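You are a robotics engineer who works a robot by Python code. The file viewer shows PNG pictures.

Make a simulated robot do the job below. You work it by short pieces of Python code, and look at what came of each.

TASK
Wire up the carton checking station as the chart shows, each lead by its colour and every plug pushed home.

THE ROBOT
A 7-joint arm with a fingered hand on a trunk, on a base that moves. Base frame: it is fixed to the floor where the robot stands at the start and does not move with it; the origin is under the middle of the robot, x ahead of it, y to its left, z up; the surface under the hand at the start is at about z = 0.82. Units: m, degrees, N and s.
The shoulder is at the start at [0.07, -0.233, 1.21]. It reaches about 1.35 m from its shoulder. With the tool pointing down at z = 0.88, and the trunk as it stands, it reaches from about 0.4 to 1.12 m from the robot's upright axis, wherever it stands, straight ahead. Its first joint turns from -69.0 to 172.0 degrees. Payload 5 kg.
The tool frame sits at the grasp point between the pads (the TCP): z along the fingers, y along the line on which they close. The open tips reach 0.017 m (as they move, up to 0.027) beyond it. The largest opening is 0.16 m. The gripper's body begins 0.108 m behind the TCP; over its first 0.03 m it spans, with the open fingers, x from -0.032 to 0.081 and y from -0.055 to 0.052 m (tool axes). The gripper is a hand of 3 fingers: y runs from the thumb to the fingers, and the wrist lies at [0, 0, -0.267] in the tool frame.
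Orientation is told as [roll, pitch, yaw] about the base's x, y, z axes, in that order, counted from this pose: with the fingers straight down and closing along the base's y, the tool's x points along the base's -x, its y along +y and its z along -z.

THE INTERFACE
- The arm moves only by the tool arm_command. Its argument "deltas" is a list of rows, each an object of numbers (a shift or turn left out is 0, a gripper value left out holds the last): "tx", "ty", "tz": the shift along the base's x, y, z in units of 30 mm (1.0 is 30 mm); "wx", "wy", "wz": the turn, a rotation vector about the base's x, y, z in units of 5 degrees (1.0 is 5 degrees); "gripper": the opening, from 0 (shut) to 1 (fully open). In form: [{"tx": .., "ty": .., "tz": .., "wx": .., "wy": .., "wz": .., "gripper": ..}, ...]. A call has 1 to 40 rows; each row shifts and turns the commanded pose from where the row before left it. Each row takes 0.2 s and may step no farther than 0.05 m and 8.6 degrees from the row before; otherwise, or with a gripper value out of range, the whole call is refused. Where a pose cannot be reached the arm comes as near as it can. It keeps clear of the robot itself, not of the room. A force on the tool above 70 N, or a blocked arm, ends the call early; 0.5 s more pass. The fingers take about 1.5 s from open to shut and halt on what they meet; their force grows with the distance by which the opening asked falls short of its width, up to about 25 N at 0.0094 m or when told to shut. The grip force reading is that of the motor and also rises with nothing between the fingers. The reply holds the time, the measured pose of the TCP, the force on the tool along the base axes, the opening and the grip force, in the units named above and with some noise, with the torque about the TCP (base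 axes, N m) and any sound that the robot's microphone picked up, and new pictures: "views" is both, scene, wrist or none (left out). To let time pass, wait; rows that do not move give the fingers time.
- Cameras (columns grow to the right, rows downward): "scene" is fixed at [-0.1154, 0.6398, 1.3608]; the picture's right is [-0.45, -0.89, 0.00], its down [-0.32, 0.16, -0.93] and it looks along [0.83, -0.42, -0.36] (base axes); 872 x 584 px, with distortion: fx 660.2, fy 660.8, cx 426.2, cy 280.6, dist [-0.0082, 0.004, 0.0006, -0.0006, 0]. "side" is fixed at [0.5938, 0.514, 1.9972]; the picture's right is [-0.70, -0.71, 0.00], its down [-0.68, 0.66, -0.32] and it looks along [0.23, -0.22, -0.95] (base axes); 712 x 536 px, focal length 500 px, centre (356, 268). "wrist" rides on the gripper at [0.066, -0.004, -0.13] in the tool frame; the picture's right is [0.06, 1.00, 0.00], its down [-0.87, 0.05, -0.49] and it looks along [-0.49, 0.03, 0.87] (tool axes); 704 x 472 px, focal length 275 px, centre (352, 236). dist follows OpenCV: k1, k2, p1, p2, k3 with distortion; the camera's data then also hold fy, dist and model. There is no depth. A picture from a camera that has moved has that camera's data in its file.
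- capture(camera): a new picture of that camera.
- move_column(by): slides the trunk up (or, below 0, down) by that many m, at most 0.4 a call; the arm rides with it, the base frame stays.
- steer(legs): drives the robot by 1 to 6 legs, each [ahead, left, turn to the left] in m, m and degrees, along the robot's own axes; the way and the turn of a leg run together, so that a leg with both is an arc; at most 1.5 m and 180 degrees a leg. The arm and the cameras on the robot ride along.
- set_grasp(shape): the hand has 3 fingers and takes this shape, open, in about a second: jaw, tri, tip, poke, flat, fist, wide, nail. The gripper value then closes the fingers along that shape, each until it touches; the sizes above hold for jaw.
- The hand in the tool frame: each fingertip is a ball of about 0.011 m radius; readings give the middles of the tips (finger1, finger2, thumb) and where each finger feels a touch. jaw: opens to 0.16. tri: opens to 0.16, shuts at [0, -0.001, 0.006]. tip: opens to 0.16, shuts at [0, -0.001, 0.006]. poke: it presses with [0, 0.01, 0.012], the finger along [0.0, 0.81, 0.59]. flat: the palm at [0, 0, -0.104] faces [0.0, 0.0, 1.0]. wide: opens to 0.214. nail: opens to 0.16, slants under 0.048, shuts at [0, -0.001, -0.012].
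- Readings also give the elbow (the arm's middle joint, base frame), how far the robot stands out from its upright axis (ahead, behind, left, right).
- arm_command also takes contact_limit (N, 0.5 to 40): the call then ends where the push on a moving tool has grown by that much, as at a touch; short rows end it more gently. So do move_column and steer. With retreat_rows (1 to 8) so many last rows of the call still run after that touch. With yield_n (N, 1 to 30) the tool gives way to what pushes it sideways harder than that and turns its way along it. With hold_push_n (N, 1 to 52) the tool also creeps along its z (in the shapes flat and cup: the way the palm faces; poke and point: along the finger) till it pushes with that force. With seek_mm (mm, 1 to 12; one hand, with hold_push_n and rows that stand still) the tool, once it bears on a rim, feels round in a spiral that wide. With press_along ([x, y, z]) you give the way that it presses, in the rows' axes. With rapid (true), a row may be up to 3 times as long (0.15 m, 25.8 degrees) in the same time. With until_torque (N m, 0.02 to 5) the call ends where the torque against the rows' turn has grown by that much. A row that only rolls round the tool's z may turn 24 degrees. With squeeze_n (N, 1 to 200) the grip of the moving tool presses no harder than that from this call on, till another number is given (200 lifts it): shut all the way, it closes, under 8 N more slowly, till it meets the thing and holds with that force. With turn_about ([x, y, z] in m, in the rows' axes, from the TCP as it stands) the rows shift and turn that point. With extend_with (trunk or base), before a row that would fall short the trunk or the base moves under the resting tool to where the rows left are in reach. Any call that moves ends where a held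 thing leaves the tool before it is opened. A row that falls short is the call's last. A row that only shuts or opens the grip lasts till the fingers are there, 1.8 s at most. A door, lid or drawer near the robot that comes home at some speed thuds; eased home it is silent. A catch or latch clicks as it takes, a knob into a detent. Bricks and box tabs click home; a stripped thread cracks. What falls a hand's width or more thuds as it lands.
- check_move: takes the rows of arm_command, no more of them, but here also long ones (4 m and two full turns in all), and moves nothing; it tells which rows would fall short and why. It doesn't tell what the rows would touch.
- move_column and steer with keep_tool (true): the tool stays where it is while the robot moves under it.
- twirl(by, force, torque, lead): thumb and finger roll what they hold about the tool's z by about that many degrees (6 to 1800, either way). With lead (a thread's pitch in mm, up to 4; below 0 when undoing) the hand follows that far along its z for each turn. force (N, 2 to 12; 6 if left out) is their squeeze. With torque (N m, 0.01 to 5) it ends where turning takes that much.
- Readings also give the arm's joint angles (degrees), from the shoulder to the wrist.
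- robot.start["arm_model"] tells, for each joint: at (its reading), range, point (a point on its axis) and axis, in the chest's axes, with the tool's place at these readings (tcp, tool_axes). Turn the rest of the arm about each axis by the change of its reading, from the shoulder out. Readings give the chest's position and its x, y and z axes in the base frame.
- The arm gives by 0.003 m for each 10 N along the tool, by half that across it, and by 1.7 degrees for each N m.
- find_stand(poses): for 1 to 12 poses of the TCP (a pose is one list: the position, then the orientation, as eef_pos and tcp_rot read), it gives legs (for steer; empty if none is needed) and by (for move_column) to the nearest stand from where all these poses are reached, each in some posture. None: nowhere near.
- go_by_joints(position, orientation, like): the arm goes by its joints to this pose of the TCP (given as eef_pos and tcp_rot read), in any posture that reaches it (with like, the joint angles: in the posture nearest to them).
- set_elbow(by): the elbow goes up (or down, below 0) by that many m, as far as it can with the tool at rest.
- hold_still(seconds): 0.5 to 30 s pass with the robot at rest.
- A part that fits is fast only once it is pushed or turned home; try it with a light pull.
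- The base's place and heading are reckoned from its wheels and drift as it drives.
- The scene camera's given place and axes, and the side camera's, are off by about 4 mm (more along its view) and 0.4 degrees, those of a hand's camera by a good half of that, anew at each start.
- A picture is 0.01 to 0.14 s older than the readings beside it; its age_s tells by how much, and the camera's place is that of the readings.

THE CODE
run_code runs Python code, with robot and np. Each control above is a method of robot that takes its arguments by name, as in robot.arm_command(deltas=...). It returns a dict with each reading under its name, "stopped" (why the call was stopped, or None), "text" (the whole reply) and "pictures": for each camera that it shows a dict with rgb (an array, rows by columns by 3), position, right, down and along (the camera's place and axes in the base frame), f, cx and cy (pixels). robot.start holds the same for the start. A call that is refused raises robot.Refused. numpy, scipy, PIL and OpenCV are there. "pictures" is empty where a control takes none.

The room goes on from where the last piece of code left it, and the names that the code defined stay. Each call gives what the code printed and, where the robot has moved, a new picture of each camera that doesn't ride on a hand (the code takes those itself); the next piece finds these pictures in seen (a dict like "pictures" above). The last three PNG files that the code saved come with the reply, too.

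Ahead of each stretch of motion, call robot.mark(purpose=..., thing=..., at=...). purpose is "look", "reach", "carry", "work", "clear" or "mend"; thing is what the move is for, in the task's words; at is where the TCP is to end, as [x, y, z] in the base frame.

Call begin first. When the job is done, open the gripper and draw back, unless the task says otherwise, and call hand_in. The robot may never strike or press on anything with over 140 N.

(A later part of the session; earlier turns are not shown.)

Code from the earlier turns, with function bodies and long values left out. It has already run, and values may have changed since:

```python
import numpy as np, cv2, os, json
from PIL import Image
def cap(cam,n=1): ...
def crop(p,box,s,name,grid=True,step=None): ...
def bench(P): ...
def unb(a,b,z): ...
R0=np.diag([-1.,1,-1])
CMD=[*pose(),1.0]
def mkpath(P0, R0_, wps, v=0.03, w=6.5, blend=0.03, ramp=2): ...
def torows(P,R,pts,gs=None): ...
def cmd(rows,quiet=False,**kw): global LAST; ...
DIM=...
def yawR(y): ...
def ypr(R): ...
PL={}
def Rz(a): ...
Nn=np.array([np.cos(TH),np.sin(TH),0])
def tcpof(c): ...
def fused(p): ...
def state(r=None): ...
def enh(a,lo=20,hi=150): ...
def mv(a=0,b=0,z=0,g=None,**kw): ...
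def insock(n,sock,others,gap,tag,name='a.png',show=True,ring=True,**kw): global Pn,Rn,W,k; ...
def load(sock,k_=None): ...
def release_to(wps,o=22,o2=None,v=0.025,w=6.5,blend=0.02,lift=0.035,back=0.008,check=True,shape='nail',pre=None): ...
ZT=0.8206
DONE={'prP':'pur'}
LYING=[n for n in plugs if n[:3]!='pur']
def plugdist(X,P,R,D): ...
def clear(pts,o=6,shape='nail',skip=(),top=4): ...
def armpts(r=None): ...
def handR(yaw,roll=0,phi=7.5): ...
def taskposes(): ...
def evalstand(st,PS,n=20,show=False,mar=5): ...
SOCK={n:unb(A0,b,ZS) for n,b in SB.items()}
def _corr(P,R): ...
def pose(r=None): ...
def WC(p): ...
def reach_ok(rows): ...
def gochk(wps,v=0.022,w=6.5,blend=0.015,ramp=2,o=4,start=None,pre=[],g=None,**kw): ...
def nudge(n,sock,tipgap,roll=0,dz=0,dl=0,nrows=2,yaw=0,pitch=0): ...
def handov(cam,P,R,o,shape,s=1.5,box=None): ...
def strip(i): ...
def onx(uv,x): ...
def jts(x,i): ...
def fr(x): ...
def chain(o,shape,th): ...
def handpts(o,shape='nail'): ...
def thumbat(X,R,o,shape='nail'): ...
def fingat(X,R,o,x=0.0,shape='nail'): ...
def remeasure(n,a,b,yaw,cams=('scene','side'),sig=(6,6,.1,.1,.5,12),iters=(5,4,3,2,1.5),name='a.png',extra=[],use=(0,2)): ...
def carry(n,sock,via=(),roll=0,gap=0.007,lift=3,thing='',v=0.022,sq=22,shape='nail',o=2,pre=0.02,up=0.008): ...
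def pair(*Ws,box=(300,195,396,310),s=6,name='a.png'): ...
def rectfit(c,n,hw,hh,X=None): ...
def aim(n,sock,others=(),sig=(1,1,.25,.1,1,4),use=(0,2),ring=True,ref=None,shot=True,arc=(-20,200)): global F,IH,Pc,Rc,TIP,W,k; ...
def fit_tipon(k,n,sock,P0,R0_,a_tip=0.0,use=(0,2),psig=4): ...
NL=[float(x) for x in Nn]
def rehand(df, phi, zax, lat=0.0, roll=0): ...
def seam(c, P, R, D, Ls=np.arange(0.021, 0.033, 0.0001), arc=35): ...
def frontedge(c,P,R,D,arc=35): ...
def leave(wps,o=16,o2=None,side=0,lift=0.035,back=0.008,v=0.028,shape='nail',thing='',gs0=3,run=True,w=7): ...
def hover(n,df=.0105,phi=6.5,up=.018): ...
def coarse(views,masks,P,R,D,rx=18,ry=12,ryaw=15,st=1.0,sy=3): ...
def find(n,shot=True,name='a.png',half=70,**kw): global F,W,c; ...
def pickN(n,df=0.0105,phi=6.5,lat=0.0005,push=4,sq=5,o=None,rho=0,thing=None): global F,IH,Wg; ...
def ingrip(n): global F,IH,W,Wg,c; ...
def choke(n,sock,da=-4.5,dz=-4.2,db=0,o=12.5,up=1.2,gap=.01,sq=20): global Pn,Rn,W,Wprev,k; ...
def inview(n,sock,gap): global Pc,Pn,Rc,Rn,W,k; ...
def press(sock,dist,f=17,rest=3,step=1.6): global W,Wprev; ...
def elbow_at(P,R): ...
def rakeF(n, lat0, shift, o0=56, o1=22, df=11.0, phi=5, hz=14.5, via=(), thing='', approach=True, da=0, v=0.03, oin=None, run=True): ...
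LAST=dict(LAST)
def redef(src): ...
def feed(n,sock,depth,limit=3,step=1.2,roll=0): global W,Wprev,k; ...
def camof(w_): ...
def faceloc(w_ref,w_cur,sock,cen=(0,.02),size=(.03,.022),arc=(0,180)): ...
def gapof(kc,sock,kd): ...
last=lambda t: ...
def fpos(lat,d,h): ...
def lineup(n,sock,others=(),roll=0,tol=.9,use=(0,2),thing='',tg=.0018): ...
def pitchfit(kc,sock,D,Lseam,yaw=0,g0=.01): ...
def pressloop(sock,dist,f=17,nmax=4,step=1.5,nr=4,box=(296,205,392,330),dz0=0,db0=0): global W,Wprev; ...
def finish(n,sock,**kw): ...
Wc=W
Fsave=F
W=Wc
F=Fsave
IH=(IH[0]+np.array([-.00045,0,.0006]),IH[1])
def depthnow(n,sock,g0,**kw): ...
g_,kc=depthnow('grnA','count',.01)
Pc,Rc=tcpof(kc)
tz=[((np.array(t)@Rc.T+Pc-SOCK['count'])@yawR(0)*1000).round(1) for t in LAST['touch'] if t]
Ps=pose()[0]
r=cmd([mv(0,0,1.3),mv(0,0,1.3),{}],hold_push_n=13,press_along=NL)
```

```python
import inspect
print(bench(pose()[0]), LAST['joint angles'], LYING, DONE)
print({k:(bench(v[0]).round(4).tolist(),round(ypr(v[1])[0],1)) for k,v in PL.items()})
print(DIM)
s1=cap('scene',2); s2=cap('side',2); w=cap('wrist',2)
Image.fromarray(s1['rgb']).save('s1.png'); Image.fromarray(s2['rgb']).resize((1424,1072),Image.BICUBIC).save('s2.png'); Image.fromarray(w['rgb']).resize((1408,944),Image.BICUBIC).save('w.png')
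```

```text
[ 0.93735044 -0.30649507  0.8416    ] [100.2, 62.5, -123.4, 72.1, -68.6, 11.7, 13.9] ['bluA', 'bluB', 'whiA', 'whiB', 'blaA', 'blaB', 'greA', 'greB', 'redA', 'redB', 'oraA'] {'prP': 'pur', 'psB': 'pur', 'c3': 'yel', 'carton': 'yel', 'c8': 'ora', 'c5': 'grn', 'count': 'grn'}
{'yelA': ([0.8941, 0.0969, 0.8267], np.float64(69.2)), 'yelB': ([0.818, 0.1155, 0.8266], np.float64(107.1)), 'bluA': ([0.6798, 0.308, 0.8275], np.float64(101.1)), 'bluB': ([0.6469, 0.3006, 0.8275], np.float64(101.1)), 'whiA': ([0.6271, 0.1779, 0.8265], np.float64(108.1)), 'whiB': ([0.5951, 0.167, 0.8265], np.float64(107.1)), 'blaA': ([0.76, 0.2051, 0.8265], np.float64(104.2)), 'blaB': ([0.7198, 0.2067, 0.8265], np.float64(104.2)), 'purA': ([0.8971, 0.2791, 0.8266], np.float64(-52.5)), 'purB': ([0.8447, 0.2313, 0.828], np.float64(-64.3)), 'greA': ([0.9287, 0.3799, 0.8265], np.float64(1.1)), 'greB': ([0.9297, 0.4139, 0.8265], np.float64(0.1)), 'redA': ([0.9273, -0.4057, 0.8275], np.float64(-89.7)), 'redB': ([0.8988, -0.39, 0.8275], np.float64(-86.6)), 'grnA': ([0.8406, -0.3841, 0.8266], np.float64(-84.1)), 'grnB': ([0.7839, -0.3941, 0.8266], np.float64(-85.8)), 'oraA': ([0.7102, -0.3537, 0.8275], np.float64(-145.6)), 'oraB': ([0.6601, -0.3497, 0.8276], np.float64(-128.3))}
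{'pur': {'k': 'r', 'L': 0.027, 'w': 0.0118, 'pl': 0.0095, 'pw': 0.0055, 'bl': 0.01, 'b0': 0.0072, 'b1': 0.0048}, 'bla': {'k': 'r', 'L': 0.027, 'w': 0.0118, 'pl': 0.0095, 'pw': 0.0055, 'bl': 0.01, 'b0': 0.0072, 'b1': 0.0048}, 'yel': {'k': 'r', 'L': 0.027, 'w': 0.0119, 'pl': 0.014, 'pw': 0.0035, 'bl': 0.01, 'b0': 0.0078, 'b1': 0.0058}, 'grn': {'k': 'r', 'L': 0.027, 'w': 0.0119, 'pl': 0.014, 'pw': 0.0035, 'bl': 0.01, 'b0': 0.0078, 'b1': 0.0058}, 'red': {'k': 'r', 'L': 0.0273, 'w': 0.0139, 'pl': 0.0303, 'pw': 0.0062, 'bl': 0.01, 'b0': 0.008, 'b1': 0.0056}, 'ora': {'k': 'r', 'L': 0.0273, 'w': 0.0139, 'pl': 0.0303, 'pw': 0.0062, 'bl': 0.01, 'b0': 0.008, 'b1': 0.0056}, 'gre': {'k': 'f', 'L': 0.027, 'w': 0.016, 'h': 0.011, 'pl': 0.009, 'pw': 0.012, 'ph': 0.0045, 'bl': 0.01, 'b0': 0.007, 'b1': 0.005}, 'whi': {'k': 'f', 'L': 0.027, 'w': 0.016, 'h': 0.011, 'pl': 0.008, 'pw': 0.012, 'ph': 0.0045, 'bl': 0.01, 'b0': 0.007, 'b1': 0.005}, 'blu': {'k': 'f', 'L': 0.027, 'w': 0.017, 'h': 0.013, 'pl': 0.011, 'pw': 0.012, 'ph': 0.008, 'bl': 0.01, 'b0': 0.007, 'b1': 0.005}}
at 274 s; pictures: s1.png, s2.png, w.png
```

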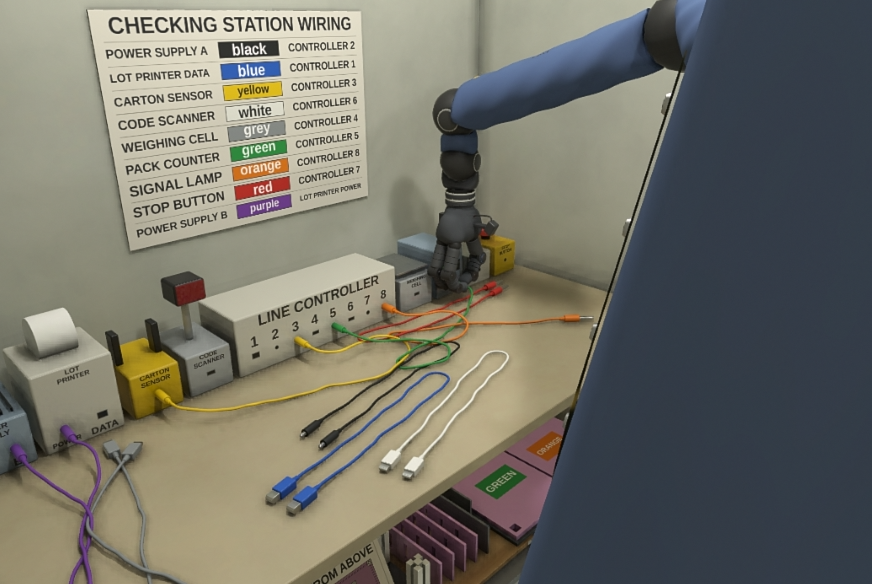

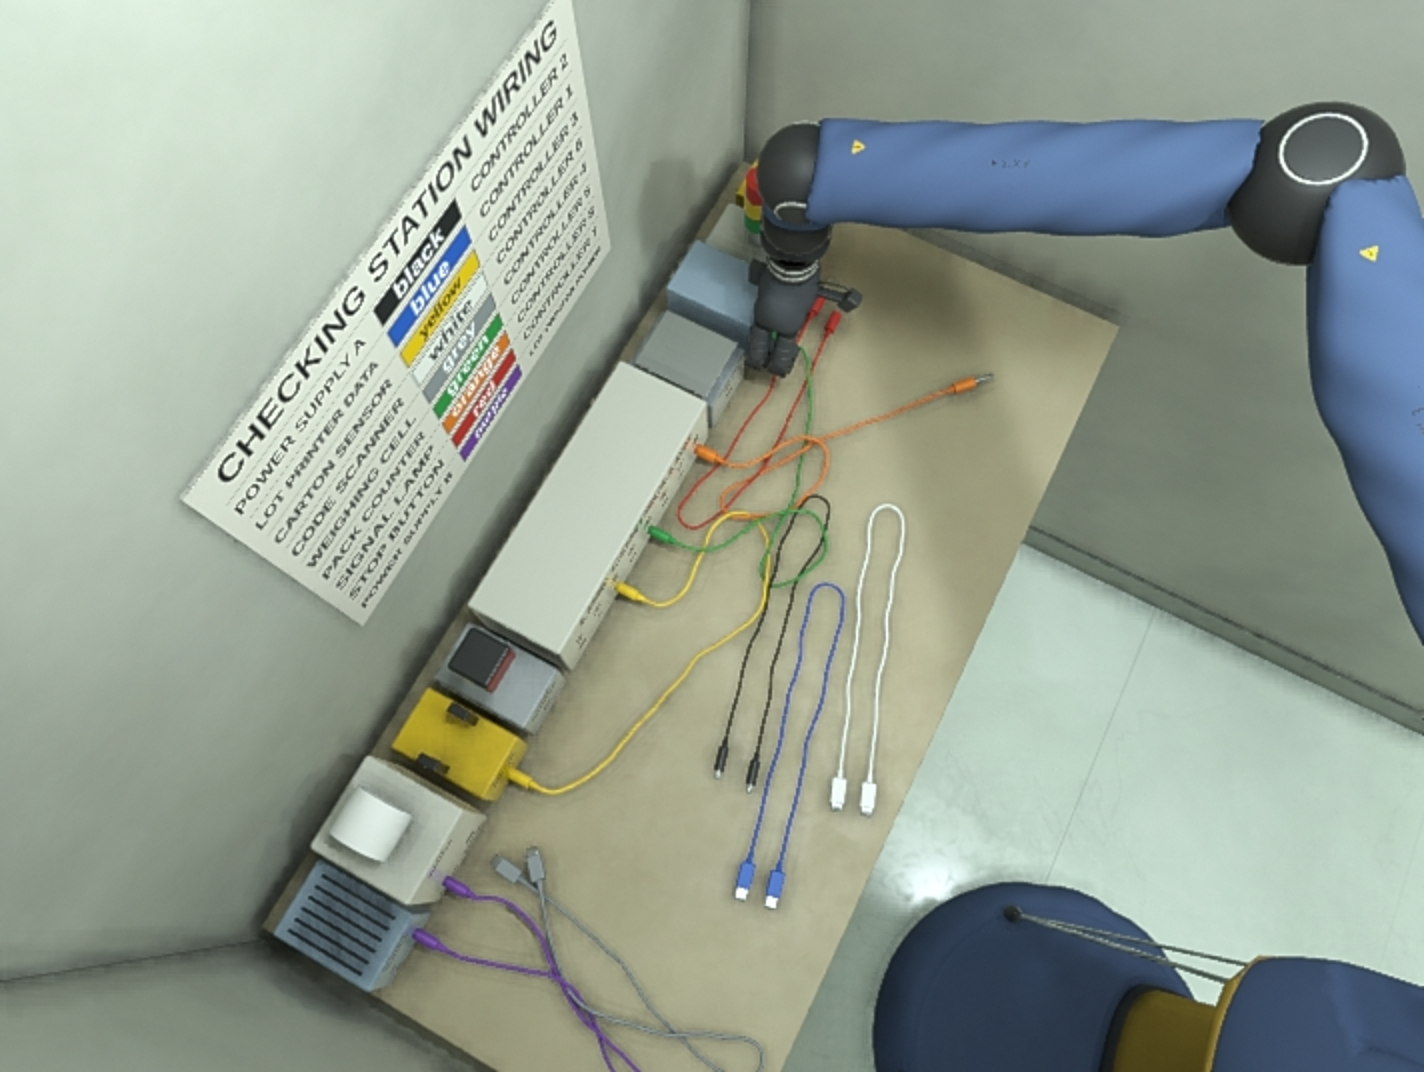

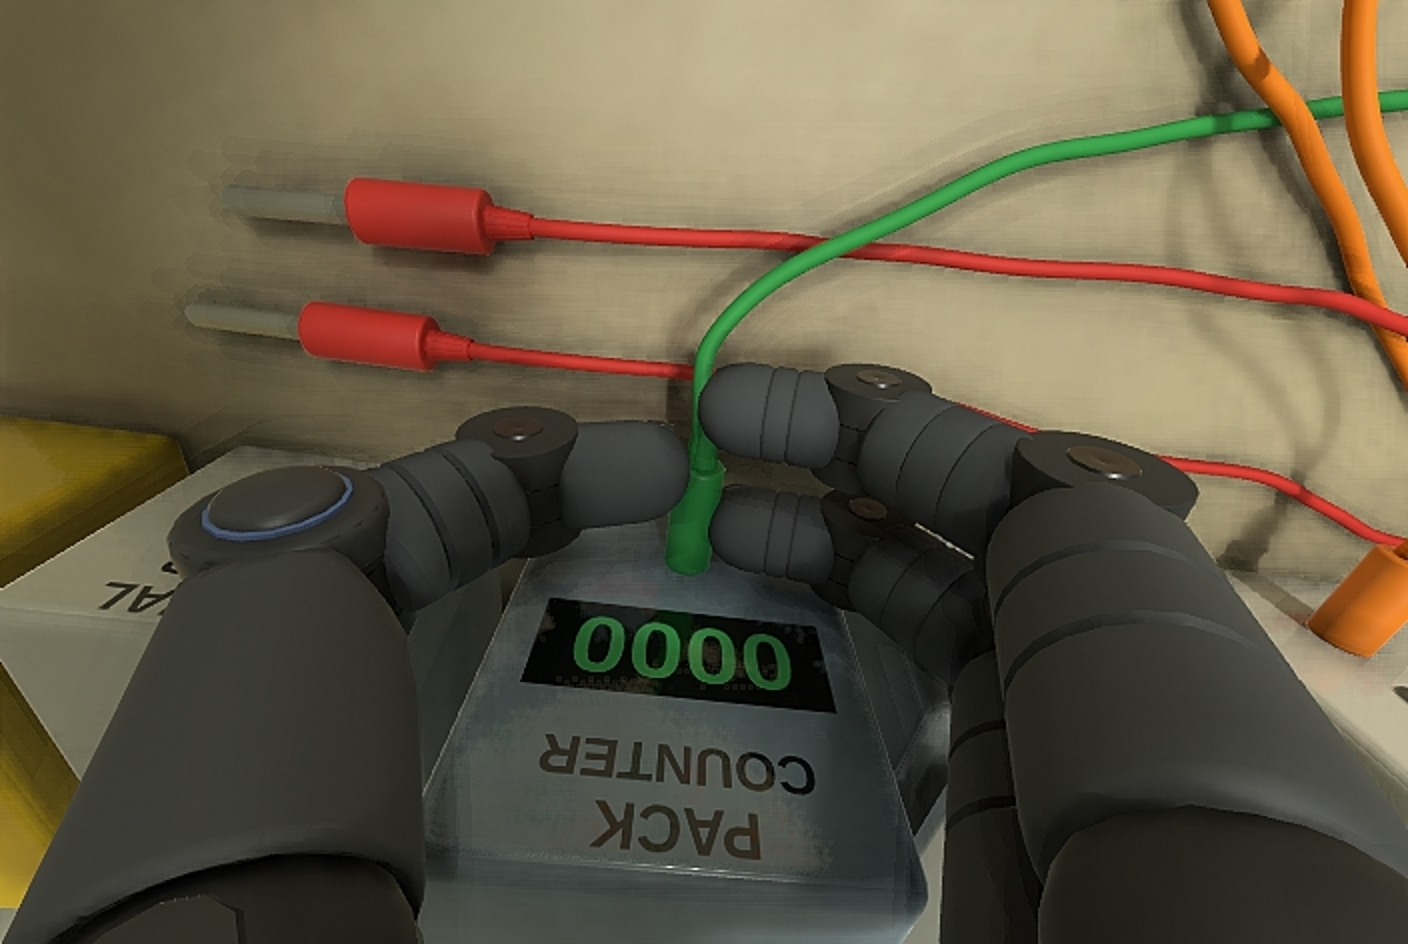

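```python
s1=cap('scene',6); s2=cap('side',6); w=cap('wrist',4)
a=crop(s2,(310,130,510,310),7,None); Image.fromarray(enh(a)).save('s2.png')
a=crop(s1,(350,260,600,380),6,None); Image.fromarray(enh(a)).save('s1.png')
a=crop(w,(504,0,704,340),4,None); Image.fromarray(enh(a)).save('w.png')
for o in (16,30,48,56,80,110,150): print(o,[np.round(x,1).tolist() for x in chain(o,'nail',0)],[np.round(x,1).tolist() for x in chain(o,'nail',1)])
```

```text
16 [[19.0, -11.7, 10.5], [44.4, -20.7, 11.0], [65.5, -56.9, 12.5], [36.7, -107.5, 14.0]] [[-20.0, -13.2, 11.5], [-43.5, -21.4, 12.3], [-65.7, -57.5, 14.0], [-37.3, -106.8, 16.0]]
30 [[26.0, -12.2, 10.5], [51.1, -21.8, 11.0], [69.5, -59.4, 12.5], [36.7, -107.5, 14.0]] [[-27.0, -13.4, 11.5], [-50.4, -21.9, 12.3], [-69.4, -59.8, 14.0], [-37.3, -106.8, 16.0]]
48 [[35.0, -7.8, 10.5], [58.1, -21.6, 11.0], [71.9, -61.2, 12.5], [36.7, -107.5, 14.0]] [[-36.0, -8.8, 11.5], [-56.6, -22.8, 12.3], [-72.5, -62.1, 14.0], [-37.3, -106.8, 16.0]]
56 [[39.0, -5.5, 10.5], [60.8, -21.3, 11.0], [72.4, -61.6, 12.5], [36.7, -107.5, 14.0]] [[-40.0, -6.5, 11.5], [-58.8, -22.8, 12.3], [-73.2, -62.7, 14.0], [-37.3, -106.8, 16.0]]
80 [[51.0, 6.0, 10.5], [61.6, -18.7, 11.0], [70.0, -59.8, 12.5], [36.7, -107.5, 14.0]] [[-52.0, 5.0, 11.5], [-56.9, -19.4, 12.3], [-69.5, -59.9, 14.0], [-37.3, -106.8, 16.0]]
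110 [[66.0, 6.0, 10.5], [70.5, -20.5, 11.0], [73.4, -62.3, 12.5], [36.7, -107.5, 14.0]] [[-67.0, 4.9, 11.5], [-67.6, -20.0, 12.3], [-72.5, -62.1, 14.0], [-37.3, -106.8, 16.0]]
150 [[86.0, 6.0, 10.5], [82.0, -20.6, 11.0], [72.1, -61.3, 12.5], [36.7, -107.5, 14.0]] [[-87.0, 4.7, 11.5], [-81.9, -19.6, 12.3], [-70.2, -60.4, 14.0], [-37.3, -106.8, 16.0]]
at 274 s; pictures: s2.png, s1.png, w.png
```

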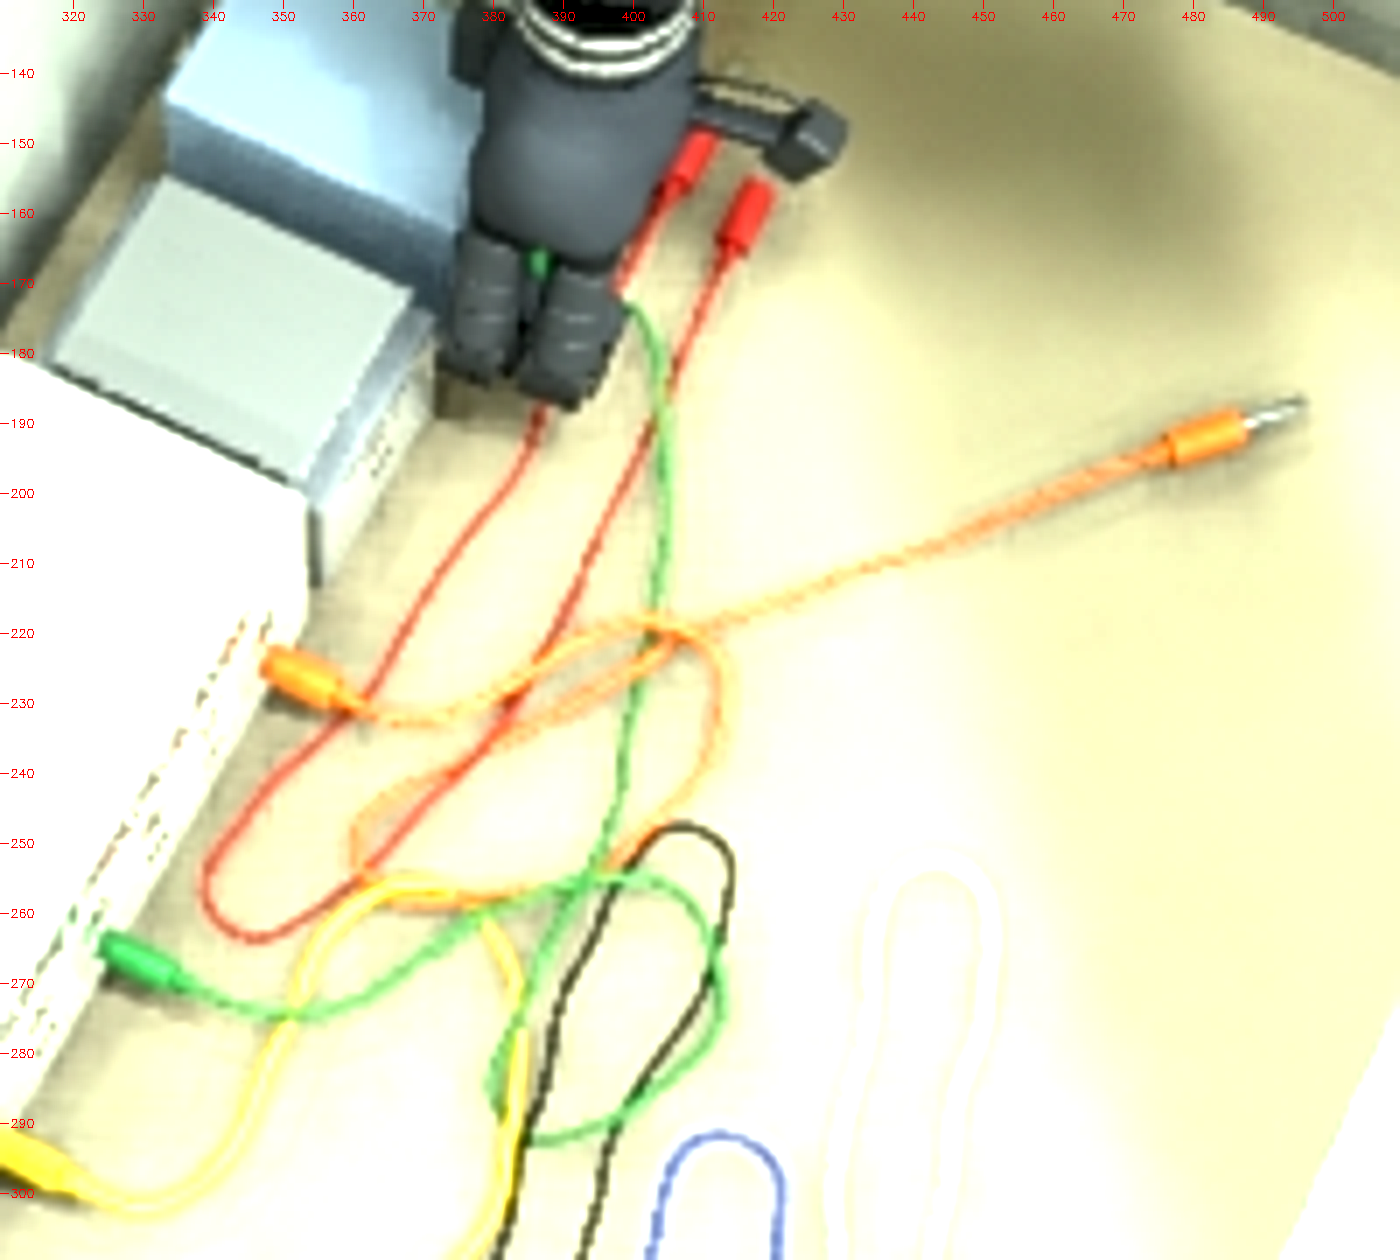

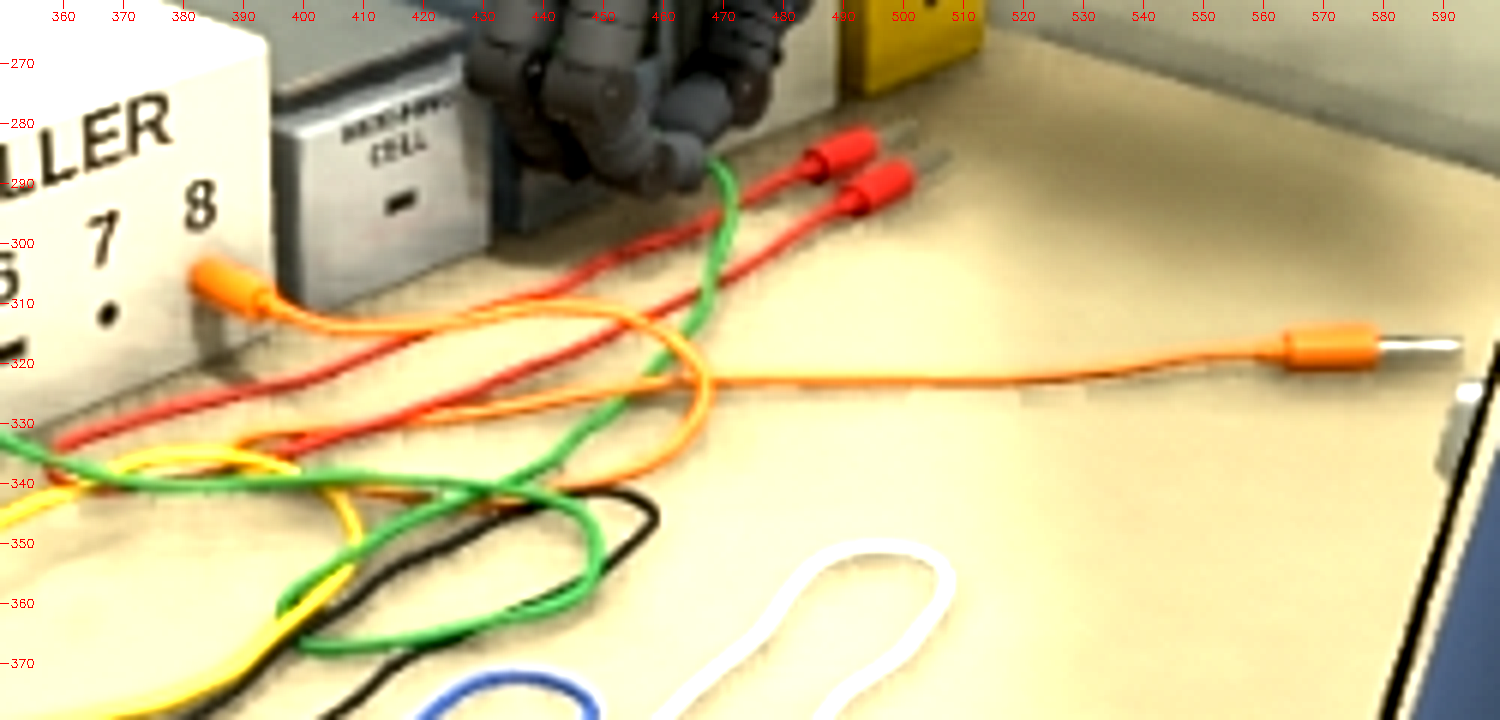

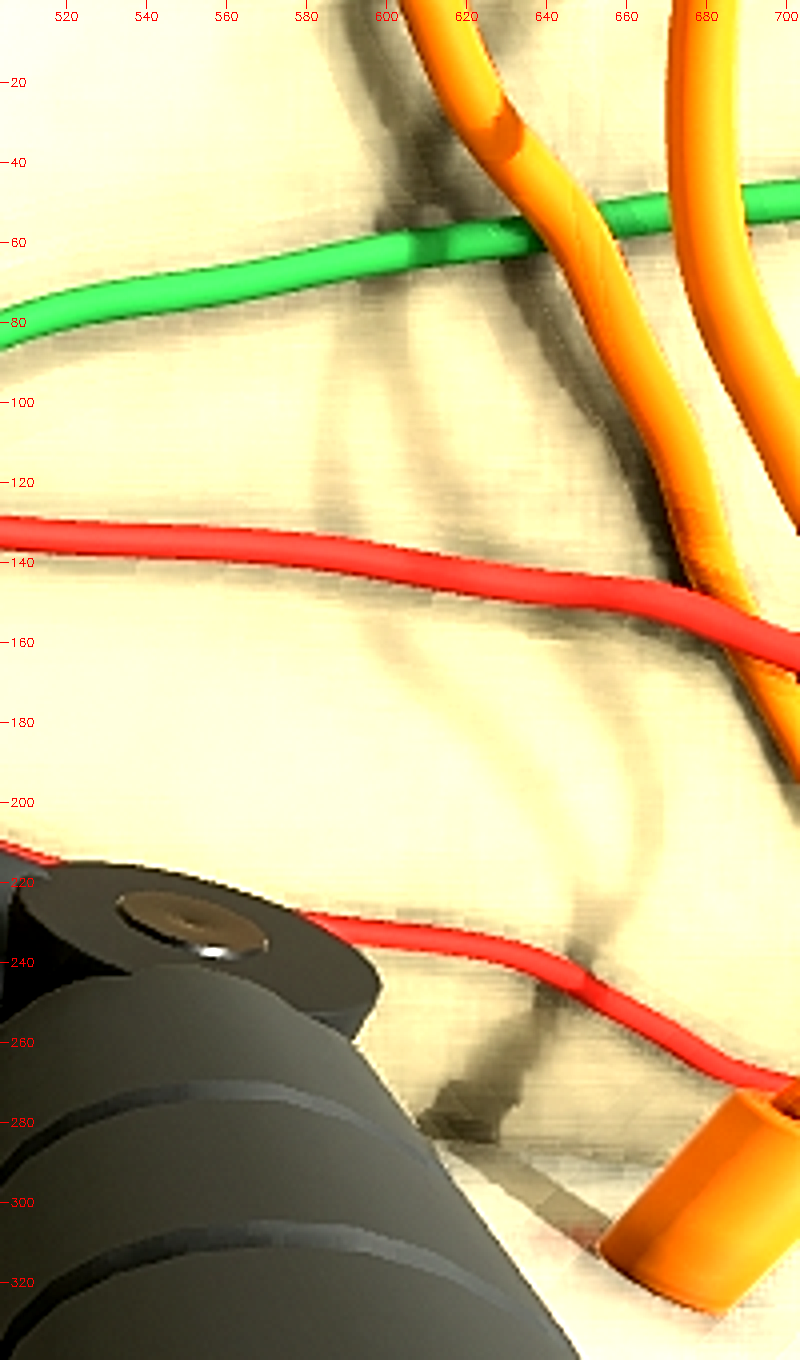

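```python
def fpose(n,lat,df,o,phi,hz=15.,x=-.015):
    Pp,Rp=PL[n]; Rh=yawR(ypr(Rp)[0])@Rz(phi)@R0
    X=Pp+yawR(ypr(Rp)[0])@np.array([-df,lat,0])/1000; X[2]=ZT+hz/1000
    return fingat(X,Rh,o,x),Rh
for df in (11,14,17,20):
    for lat in (15.5,16.5,17.5):
        print(df,lat,clear([fpose('redB',lat,df,80,5)],o=80,top=4))
print()
for lat in(17,18,19):
  for o in (130,150):
    print(lat,o,clear([fpose('redA',lat,11,o,5)],o=o,top=5))
Ph,Rh=fpose('redB',17,17,80,5); print(bench(Ph))
P,R=pose()
leave([(unb(.885,-.335,.895),handR(-35,0,0)),(Ph+[0,0,.026],Rh)],o=16,o2=80,run=False,thing='red lead, first plug')
```

```text
11 15.5 {'redA': (-1.7, 'f2.0.00'), 'redB': (0.0, 'f2.0.00'), 'table': (4.5, 'f1.0.00'), 'lamp': (25.1, 'f2.2.00')}
11 16.5 {'redA': (-2.5, 'f2.0.00'), 'redB': (0.9, 'f2.0.00'), 'table': (4.5, 'f1.0.00'), 'lamp': (24.1, 'f2.2.00')}
11 17.5 {'redA': (-3.3, 'f2.0.00'), 'redB': (1.8, 'f2.0.00'), 'table': (4.5, 'f1.0.00'), 'lamp': (23.1, 'f2.2.00')}
14 15.5 {'redA': (-0.9, 'f2.0.00'), 'redB': (0.0, 'f2.0.00'), 'table': (4.5, 'f1.0.00'), 'lamp': (25.2, 'f2.2.00')}
14 16.5 {'redA': (-1.7, 'f2.0.00'), 'redB': (0.9, 'f2.0.00'), 'table': (4.5, 'f1.0.00'), 'lamp': (24.3, 'f2.2.00')}
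14 17.5 {'redA': (-2.5, 'f2.0.00'), 'redB': (1.8, 'f2.0.00'), 'table': (4.5, 'f1.0.00'), 'lamp': (23.3, 'f2.2.00')}
17 15.5 {'redB': (0.0, 'f2.0.00'), 'redA': (0.6, 'f2.0.00'), 'table': (4.5, 'f1.0.00'), '@count': (22.8, 'f1.1.00')}
17 16.5 {'redA': (-0.1, 'f2.0.00'), 'redB': (0.9, 'f2.0.00'), 'table': (4.5, 'f1.0.00'), '@count': (22.4, 'f1.1.00')}
17 17.5 {'redA': (-0.7, 'f2.0.00'), 'redB': (1.8, 'f2.0.00'), 'table': (4.5, 'f1.0.00'), '@count': (22.0, 'f1.1.00')}
20 15.5 {'redB': (0.0, 'f2.0.00'), 'redA': (2.6, 'f2.0.00'), 'table': (4.5, 'f1.0.00'), '@count': (20.2, 'f1.1.00')}
20 16.5 {'redB': (0.9, 'f2.0.00'), 'redA': (1.8, 'f2.0.00'), 'table': (4.5, 'f1.0.00'), '@count': (19.8, 'f1.1.00')}
20 17.5 {'redA': (1.0, 'f2.0.00'), 'redB': (1.8, 'f2.0.00'), 'table': (4.5, 'f1.0.00'), '@count': (19.3, 'f1.1.00')}

17 130 {'redA': (1.4, 'f2.0.00'), 'table': (4.5, 'f1.0.00'), 'lamp': (13.5, 'f2.1.00'), 'count': (21.5, 'f1.1.00'), 'redB': (27.4, 'f1.0.00')}
17 150 {'redA': (1.4, 'f2.0.00'), 'table': (4.5, 'f1.0.00'), 'lamp': (14.3, 'f2.0.00'), 'count': (22.3, 'f1.0.00'), 'redB': (27.4, 'f1.0.00')}
18 130 {'redA': (2.3, 'f2.0.00'), 'table': (4.5, 'f1.0.00'), 'lamp': (12.5, 'f2.1.00'), 'count': (20.7, 'f1.1.00'), 'redB': (28.4, 'f1.0.00')}
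18 150 {'redA': (2.3, 'f2.0.00'), 'table': (4.5, 'f1.0.00'), 'lamp': (13.3, 'f2.0.00'), 'count': (21.4, 'f1.0.00'), 'redB': (28.4, 'f1.0.00')}
19 130 {'redA': (3.2, 'f2.0.00'), 'table': (4.5, 'f1.0.00'), 'lamp': (11.5, 'f2.1.00'), 'count': (19.9, 'f1.1.00'), 'redB': (29.3, 'f1.0.00')}
19 150 {'redA': (3.2, 'f2.0.00'), 'table': (4.5, 'f1.0.00'), 'lamp': (12.3, 'f2.0.00'), 'count': (20.6, 'f1.0.00'), 'redB': (29.3, 'f1.0.00')}
[ 0.8621169  -0.36462683  0.8416    ]
16 rows {'count': (17.4, 'f2.1.83', 11), 'weigh': (18.7, 'f2.1.33', 2), '@count': (19.4, 'f1.0.00', 12), 'redA': (19.5, 'f2.0.00', 15), 'redB': (20.6, 'f2.0.00', 15)}
at 274 s; pictures: scene, side
```

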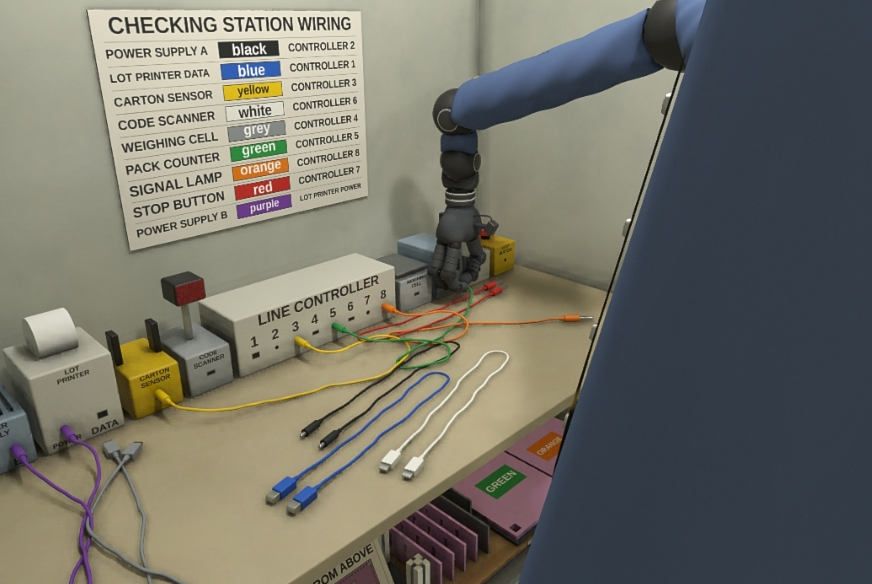

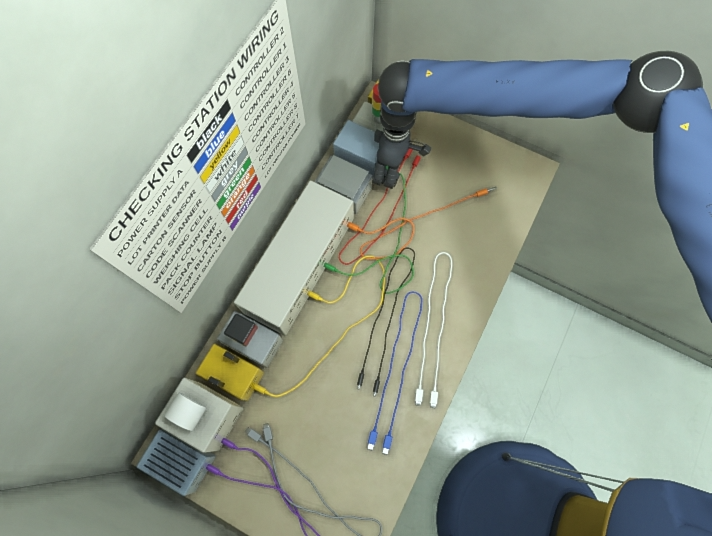

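```python
Ph,Rh=fpose('redB',17,20,80,5)
leave([(unb(.885,-.335,.895),handR(-35,0,0)),(Ph+[0,0,.024],Rh)],o=16,o2=80,thing='red lead, first plug')
state()
find('redA',name='b.png',rx=8,ry=6); find('redB',shot=False,rx=8,ry=6)
print(clear([fpose('redB',17,20,80,5)],o=80))
Image.fromarray(W['rgb']).resize((1408,944),Image.BICUBIC).save('w.png')
```

```text
16 rows {'count': (17.3, 'f2.1.83', 11), '@count': (17.8, 'f1.0.00', 12), 'redA': (18.6, 'f2.0.00', 15), 'weigh': (18.7, 'f2.1.33', 2), 'redB': (18.8, 'f2.0.00', 15)}
   F bench [ 0.2 -0.5 -0.2] mean None touch None | []
t 278.8 pos [0.9363, -0.0819, 0.8673] rot [0.1, -0.2, -63.6] F [-0.4, 0.4, 0.2] open 0.0797 grip 0.1 stop None
   err mm [7.5 0.6 1.7] deg [-0.1 -0.2  0.2] q [99.6, 73.7, -114.5, 80.1, -75.1, 4.6, 96.2] elb [ 0.45 -0.41  1.34]
   F bench [-0.3  0.5  0.2] mean None touch None | []
redA [ 0.9266 -0.407   0.8276] ypr [-89.5  -0.   -0. ] med 0.18 [105] tips [[-67.6, -14.0, 34.4], [-38.0, -9.0, 33.9], [-37.7, -112.6, 35.3]]
redB [ 0.8975 -0.3913  0.8275] ypr [-86.6  -0.    0. ] med 0.18 [154] tips [[-50.8, 17.6, 34.4], [-21.0, 21.1, 34.0], [-25.9, -82.4, 35.4]]
{'redB': (1.4, 'f2.0.00'), 'redA': (1.8, 'f2.0.00'), 'table': (4.5, 'f1.0.00'), '@count': (21.2, 'f1.1.00')}
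at 279 s; pictures: scene, side, b.png, a.png, w.png
```

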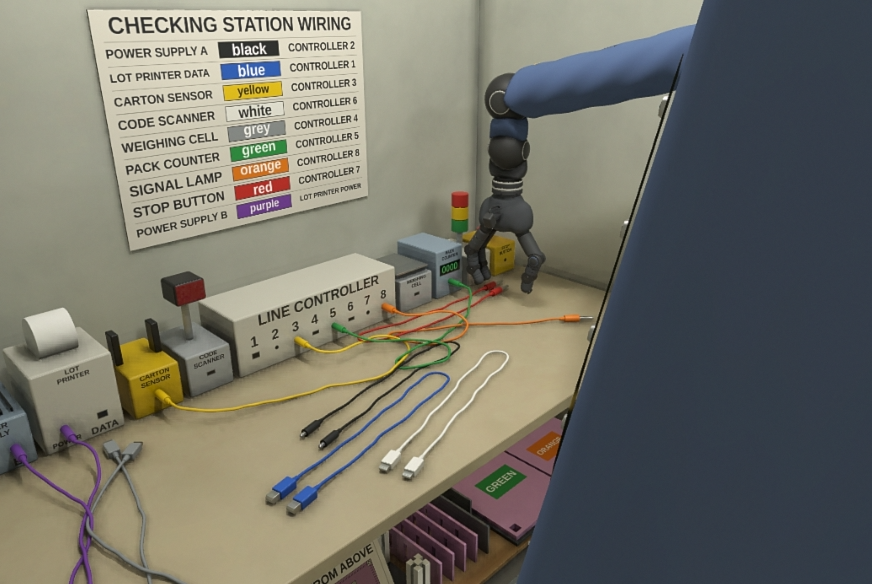

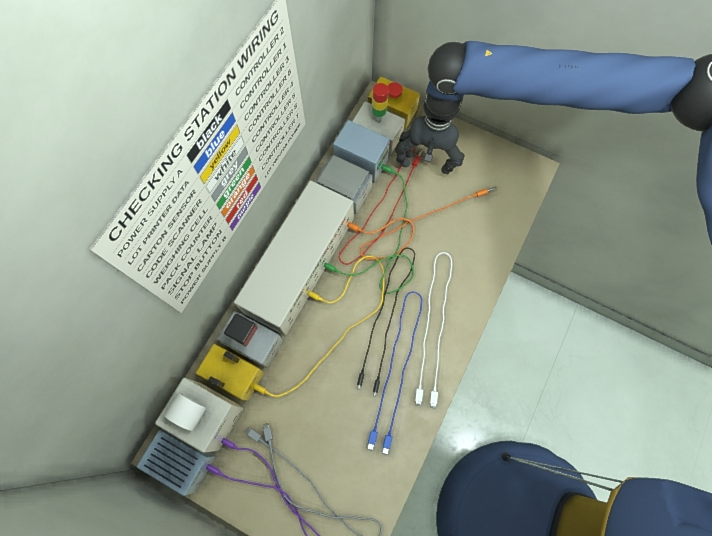

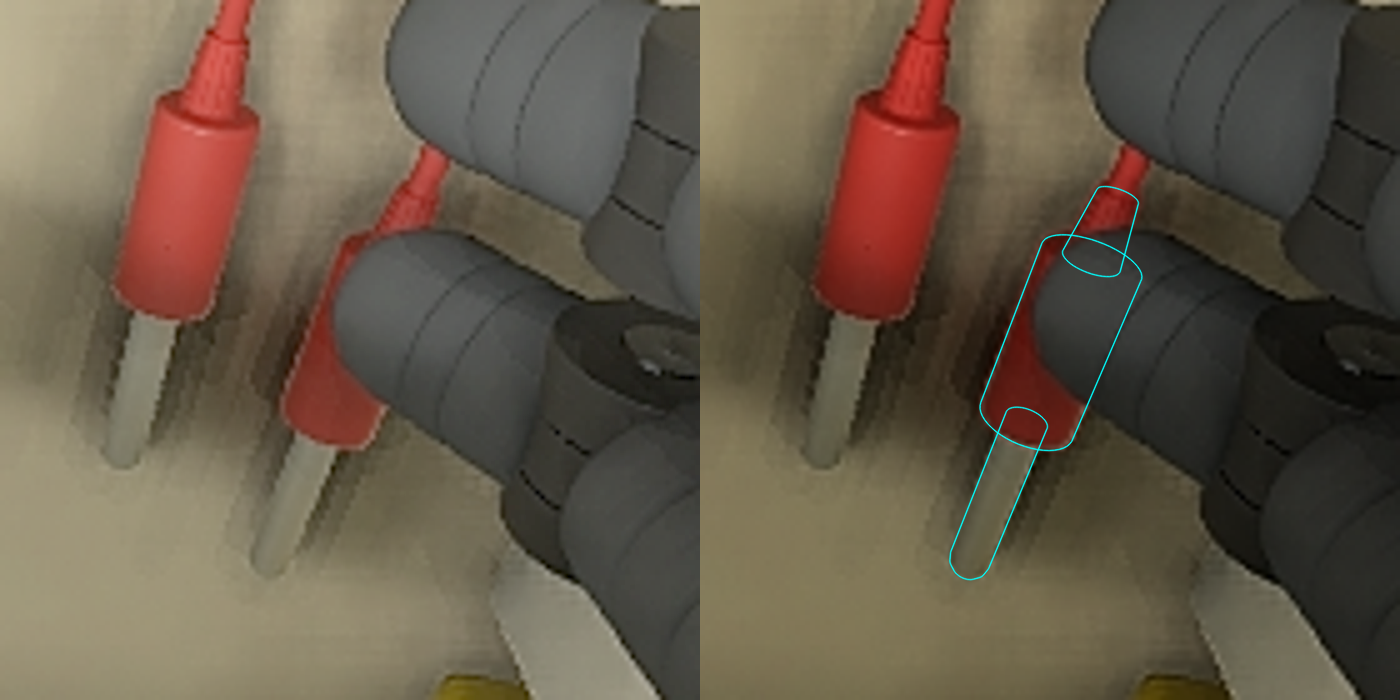

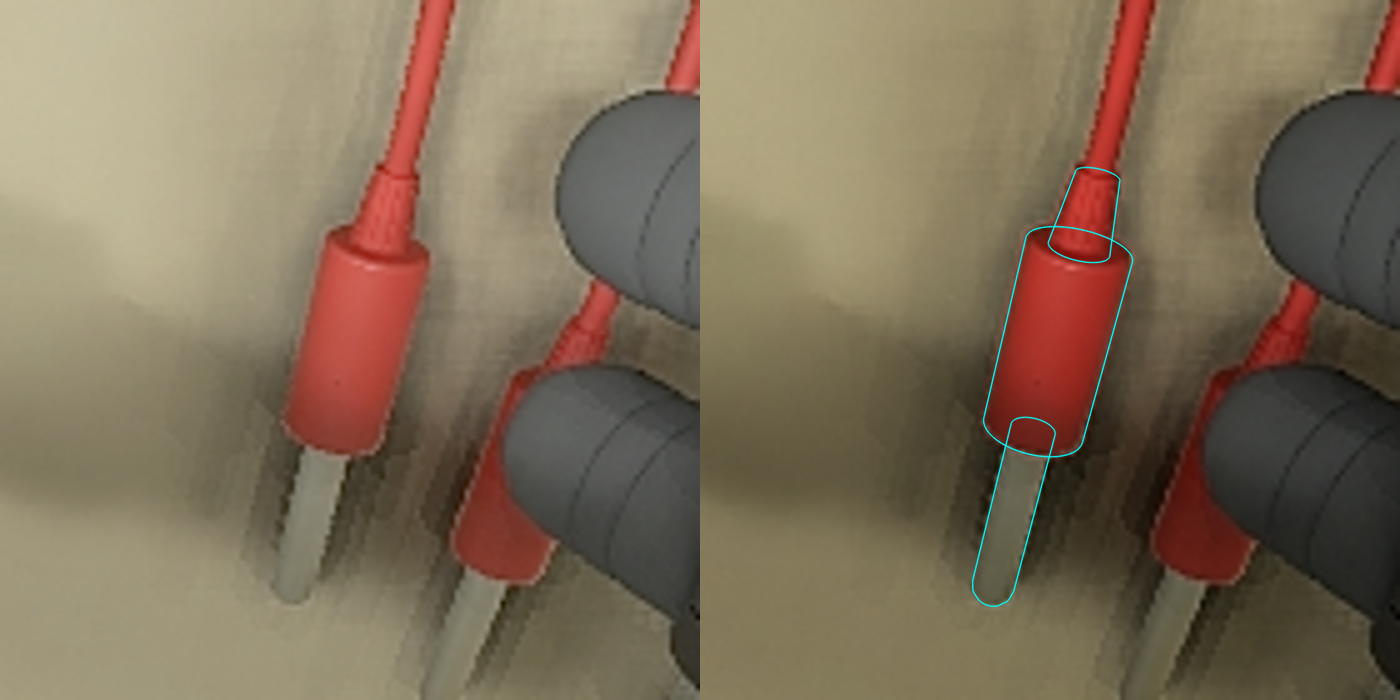

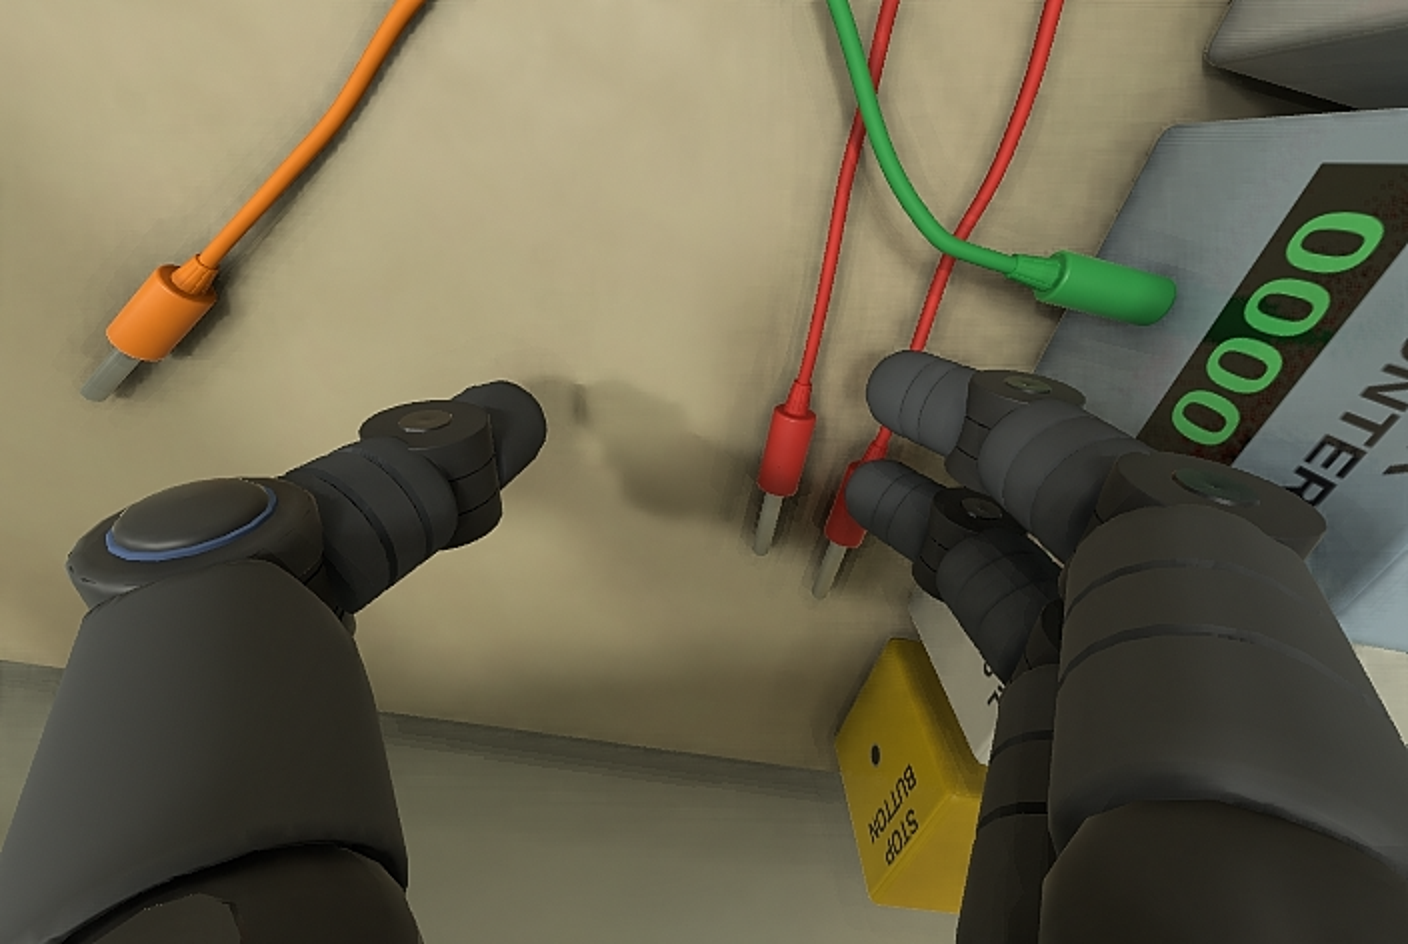

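```python
PL['oraA']=(unb(.685,-.355,ZT+.007),yawR(-140)); find('oraA',shot=False,name='b.png',rx=22,ry=22,ryaw=18)
def rakeW(n,lat0,shift,df=20,o0=80,o1=80,phi=5,hz=14.5,via=(),thing='',run=True,v=.03,hov=False,df1=None,oin=None,st=9):
    P,R=tcpof(fused(W)); CMD[0],CMD[1]=P,R; D=DIM[n[:3]]; lat1=D['w']*500+8.5-shift; df1=df if df1 is None else df1
    P0,Rh=fpose(n,lat0,df,o0,phi,hz)
    pts=mkpath(P,R,list(via)+[(P0+[0,0,.022],Rh)],v=v,w=7,blend=.015)[:-1] if via else []
    gs=[(oin+(o0-oin)*min(1,(i+1)/max(1,len(pts)-2)))/160 if oin else o0/160 for i in range(len(pts))]
    pts+=[(P0+[0,0,z],Rh) for z in(.02,.012,.004,0)]; gs+=[o0/160]*4; n0=len(pts)
    N=int(np.ceil((lat0-lat1)/st))+1; sp=np.ones(N); sp[0]=sp[-1]=.5
    for f in np.cumsum(sp)/sp.sum():
        o=o0+(o1-o0)*f; pts.append(fpose(n,lat0+(lat1-lat0)*f,df+(df1-df)*f,o,phi,hz)); gs.append(o/160)
    def wc(i0,i1,skip):
        worst={}
        for i in range(i0,i1):
            for k_,v_ in clear([pts[i]],o=gs[i]*160,skip=skip).items():
                if k_ not in worst or v_[0]<worst[k_][0]: worst[k_]=v_+(i,)
        return dict(sorted(worst.items(),key=lambda kv:kv[1][0])[:4])
    print(n0,N,'down',wc(0,n0,['table']),'rake',wc(n0,len(pts),['table',n]))
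    rows=torows(P,R,pts,gs)
    if not reach_ok(rows): raise RuntimeError('reach')
    if not run: return
    robot.mark(purpose='reach',thing=thing,at=pts[n0-1][0].tolist()); r=cmd(rows[:n0],quiet=True); Fv=bench(np.array(r['wrist_force'],float)); print('down',Fv.round(1),r.get('touch'))
    if Fv[2]>6: raise RuntimeError('stands on something')
    robot.mark(purpose='work',thing='slide '+thing+' clear',at=pts[-1][0].tolist()); r=cmd(rows[n0:]); state()
    Pp,Rp=PL[n]; PL[n]=(Pp+Rp@np.array([0,-shift,0])/1000,Rp)
rakeW('redB',17,76,df=20,thing='the red lead\'s first plug')
find('redB',ryaw=30,rx=20,ry=10)
Image.fromarray(W['rgb']).resize((1408,944),Image.BICUBIC).save('w.png')
```

```text
oraA [ 0.7139 -0.3602  0.8276] ypr [-1.376e+02 -1.000e-01 -0.000e+00] med 0.49 [110] tips [[-160.4, 118.3, 34.6], [-144.3, 143.6, 34.1], [-67.0, 74.7, 35.4]]
4 10 down {'redB': (1.2, 'f2.0.00', 3), 'redA': (1.6, 'f2.0.00', 3), '@count': (21.0, 'f1.1.00', 3), 'lamp': (25.3, 'f2.2.00', 3)} rake {'redA': (4.6, 'f2.0.00', 4), 'oraA': (6.1, 'th.0.00', 13), '@count': (23.2, 'f1.1.00', 4), 'lamp': (29.5, 'f2.2.00', 4)}
down [0.1 0.2 0.4] None
t 282.5 pos [0.8599, -0.1125, 0.8395] rot [-0.1, 0.0, -63.7] F [0.2, -0.2, -0.1] open 0.0797 grip 0.1 stop None
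   err mm [-0.4  0.6 -1.6] deg [-0.   0.1  0.1] q [97.5, 81.8, -113.6, 90.1, -73.9, 0.6, 98.2] elb [ 0.38 -0.44  1.32]
   F bench [ 0.1 -0.3 -0.1] mean None touch None | []
redB [ 0.8184 -0.3921  0.8276] ypr [-93.6  -0.1  -0. ] med 0.22 [164] tips [[-47.7, 8.6, 7.4], [-18.5, 15.6, 6.8], [-11.1, -87.8, 8.5]]
at 283 s; pictures: scene, side, b.png, a.png, w.png
```

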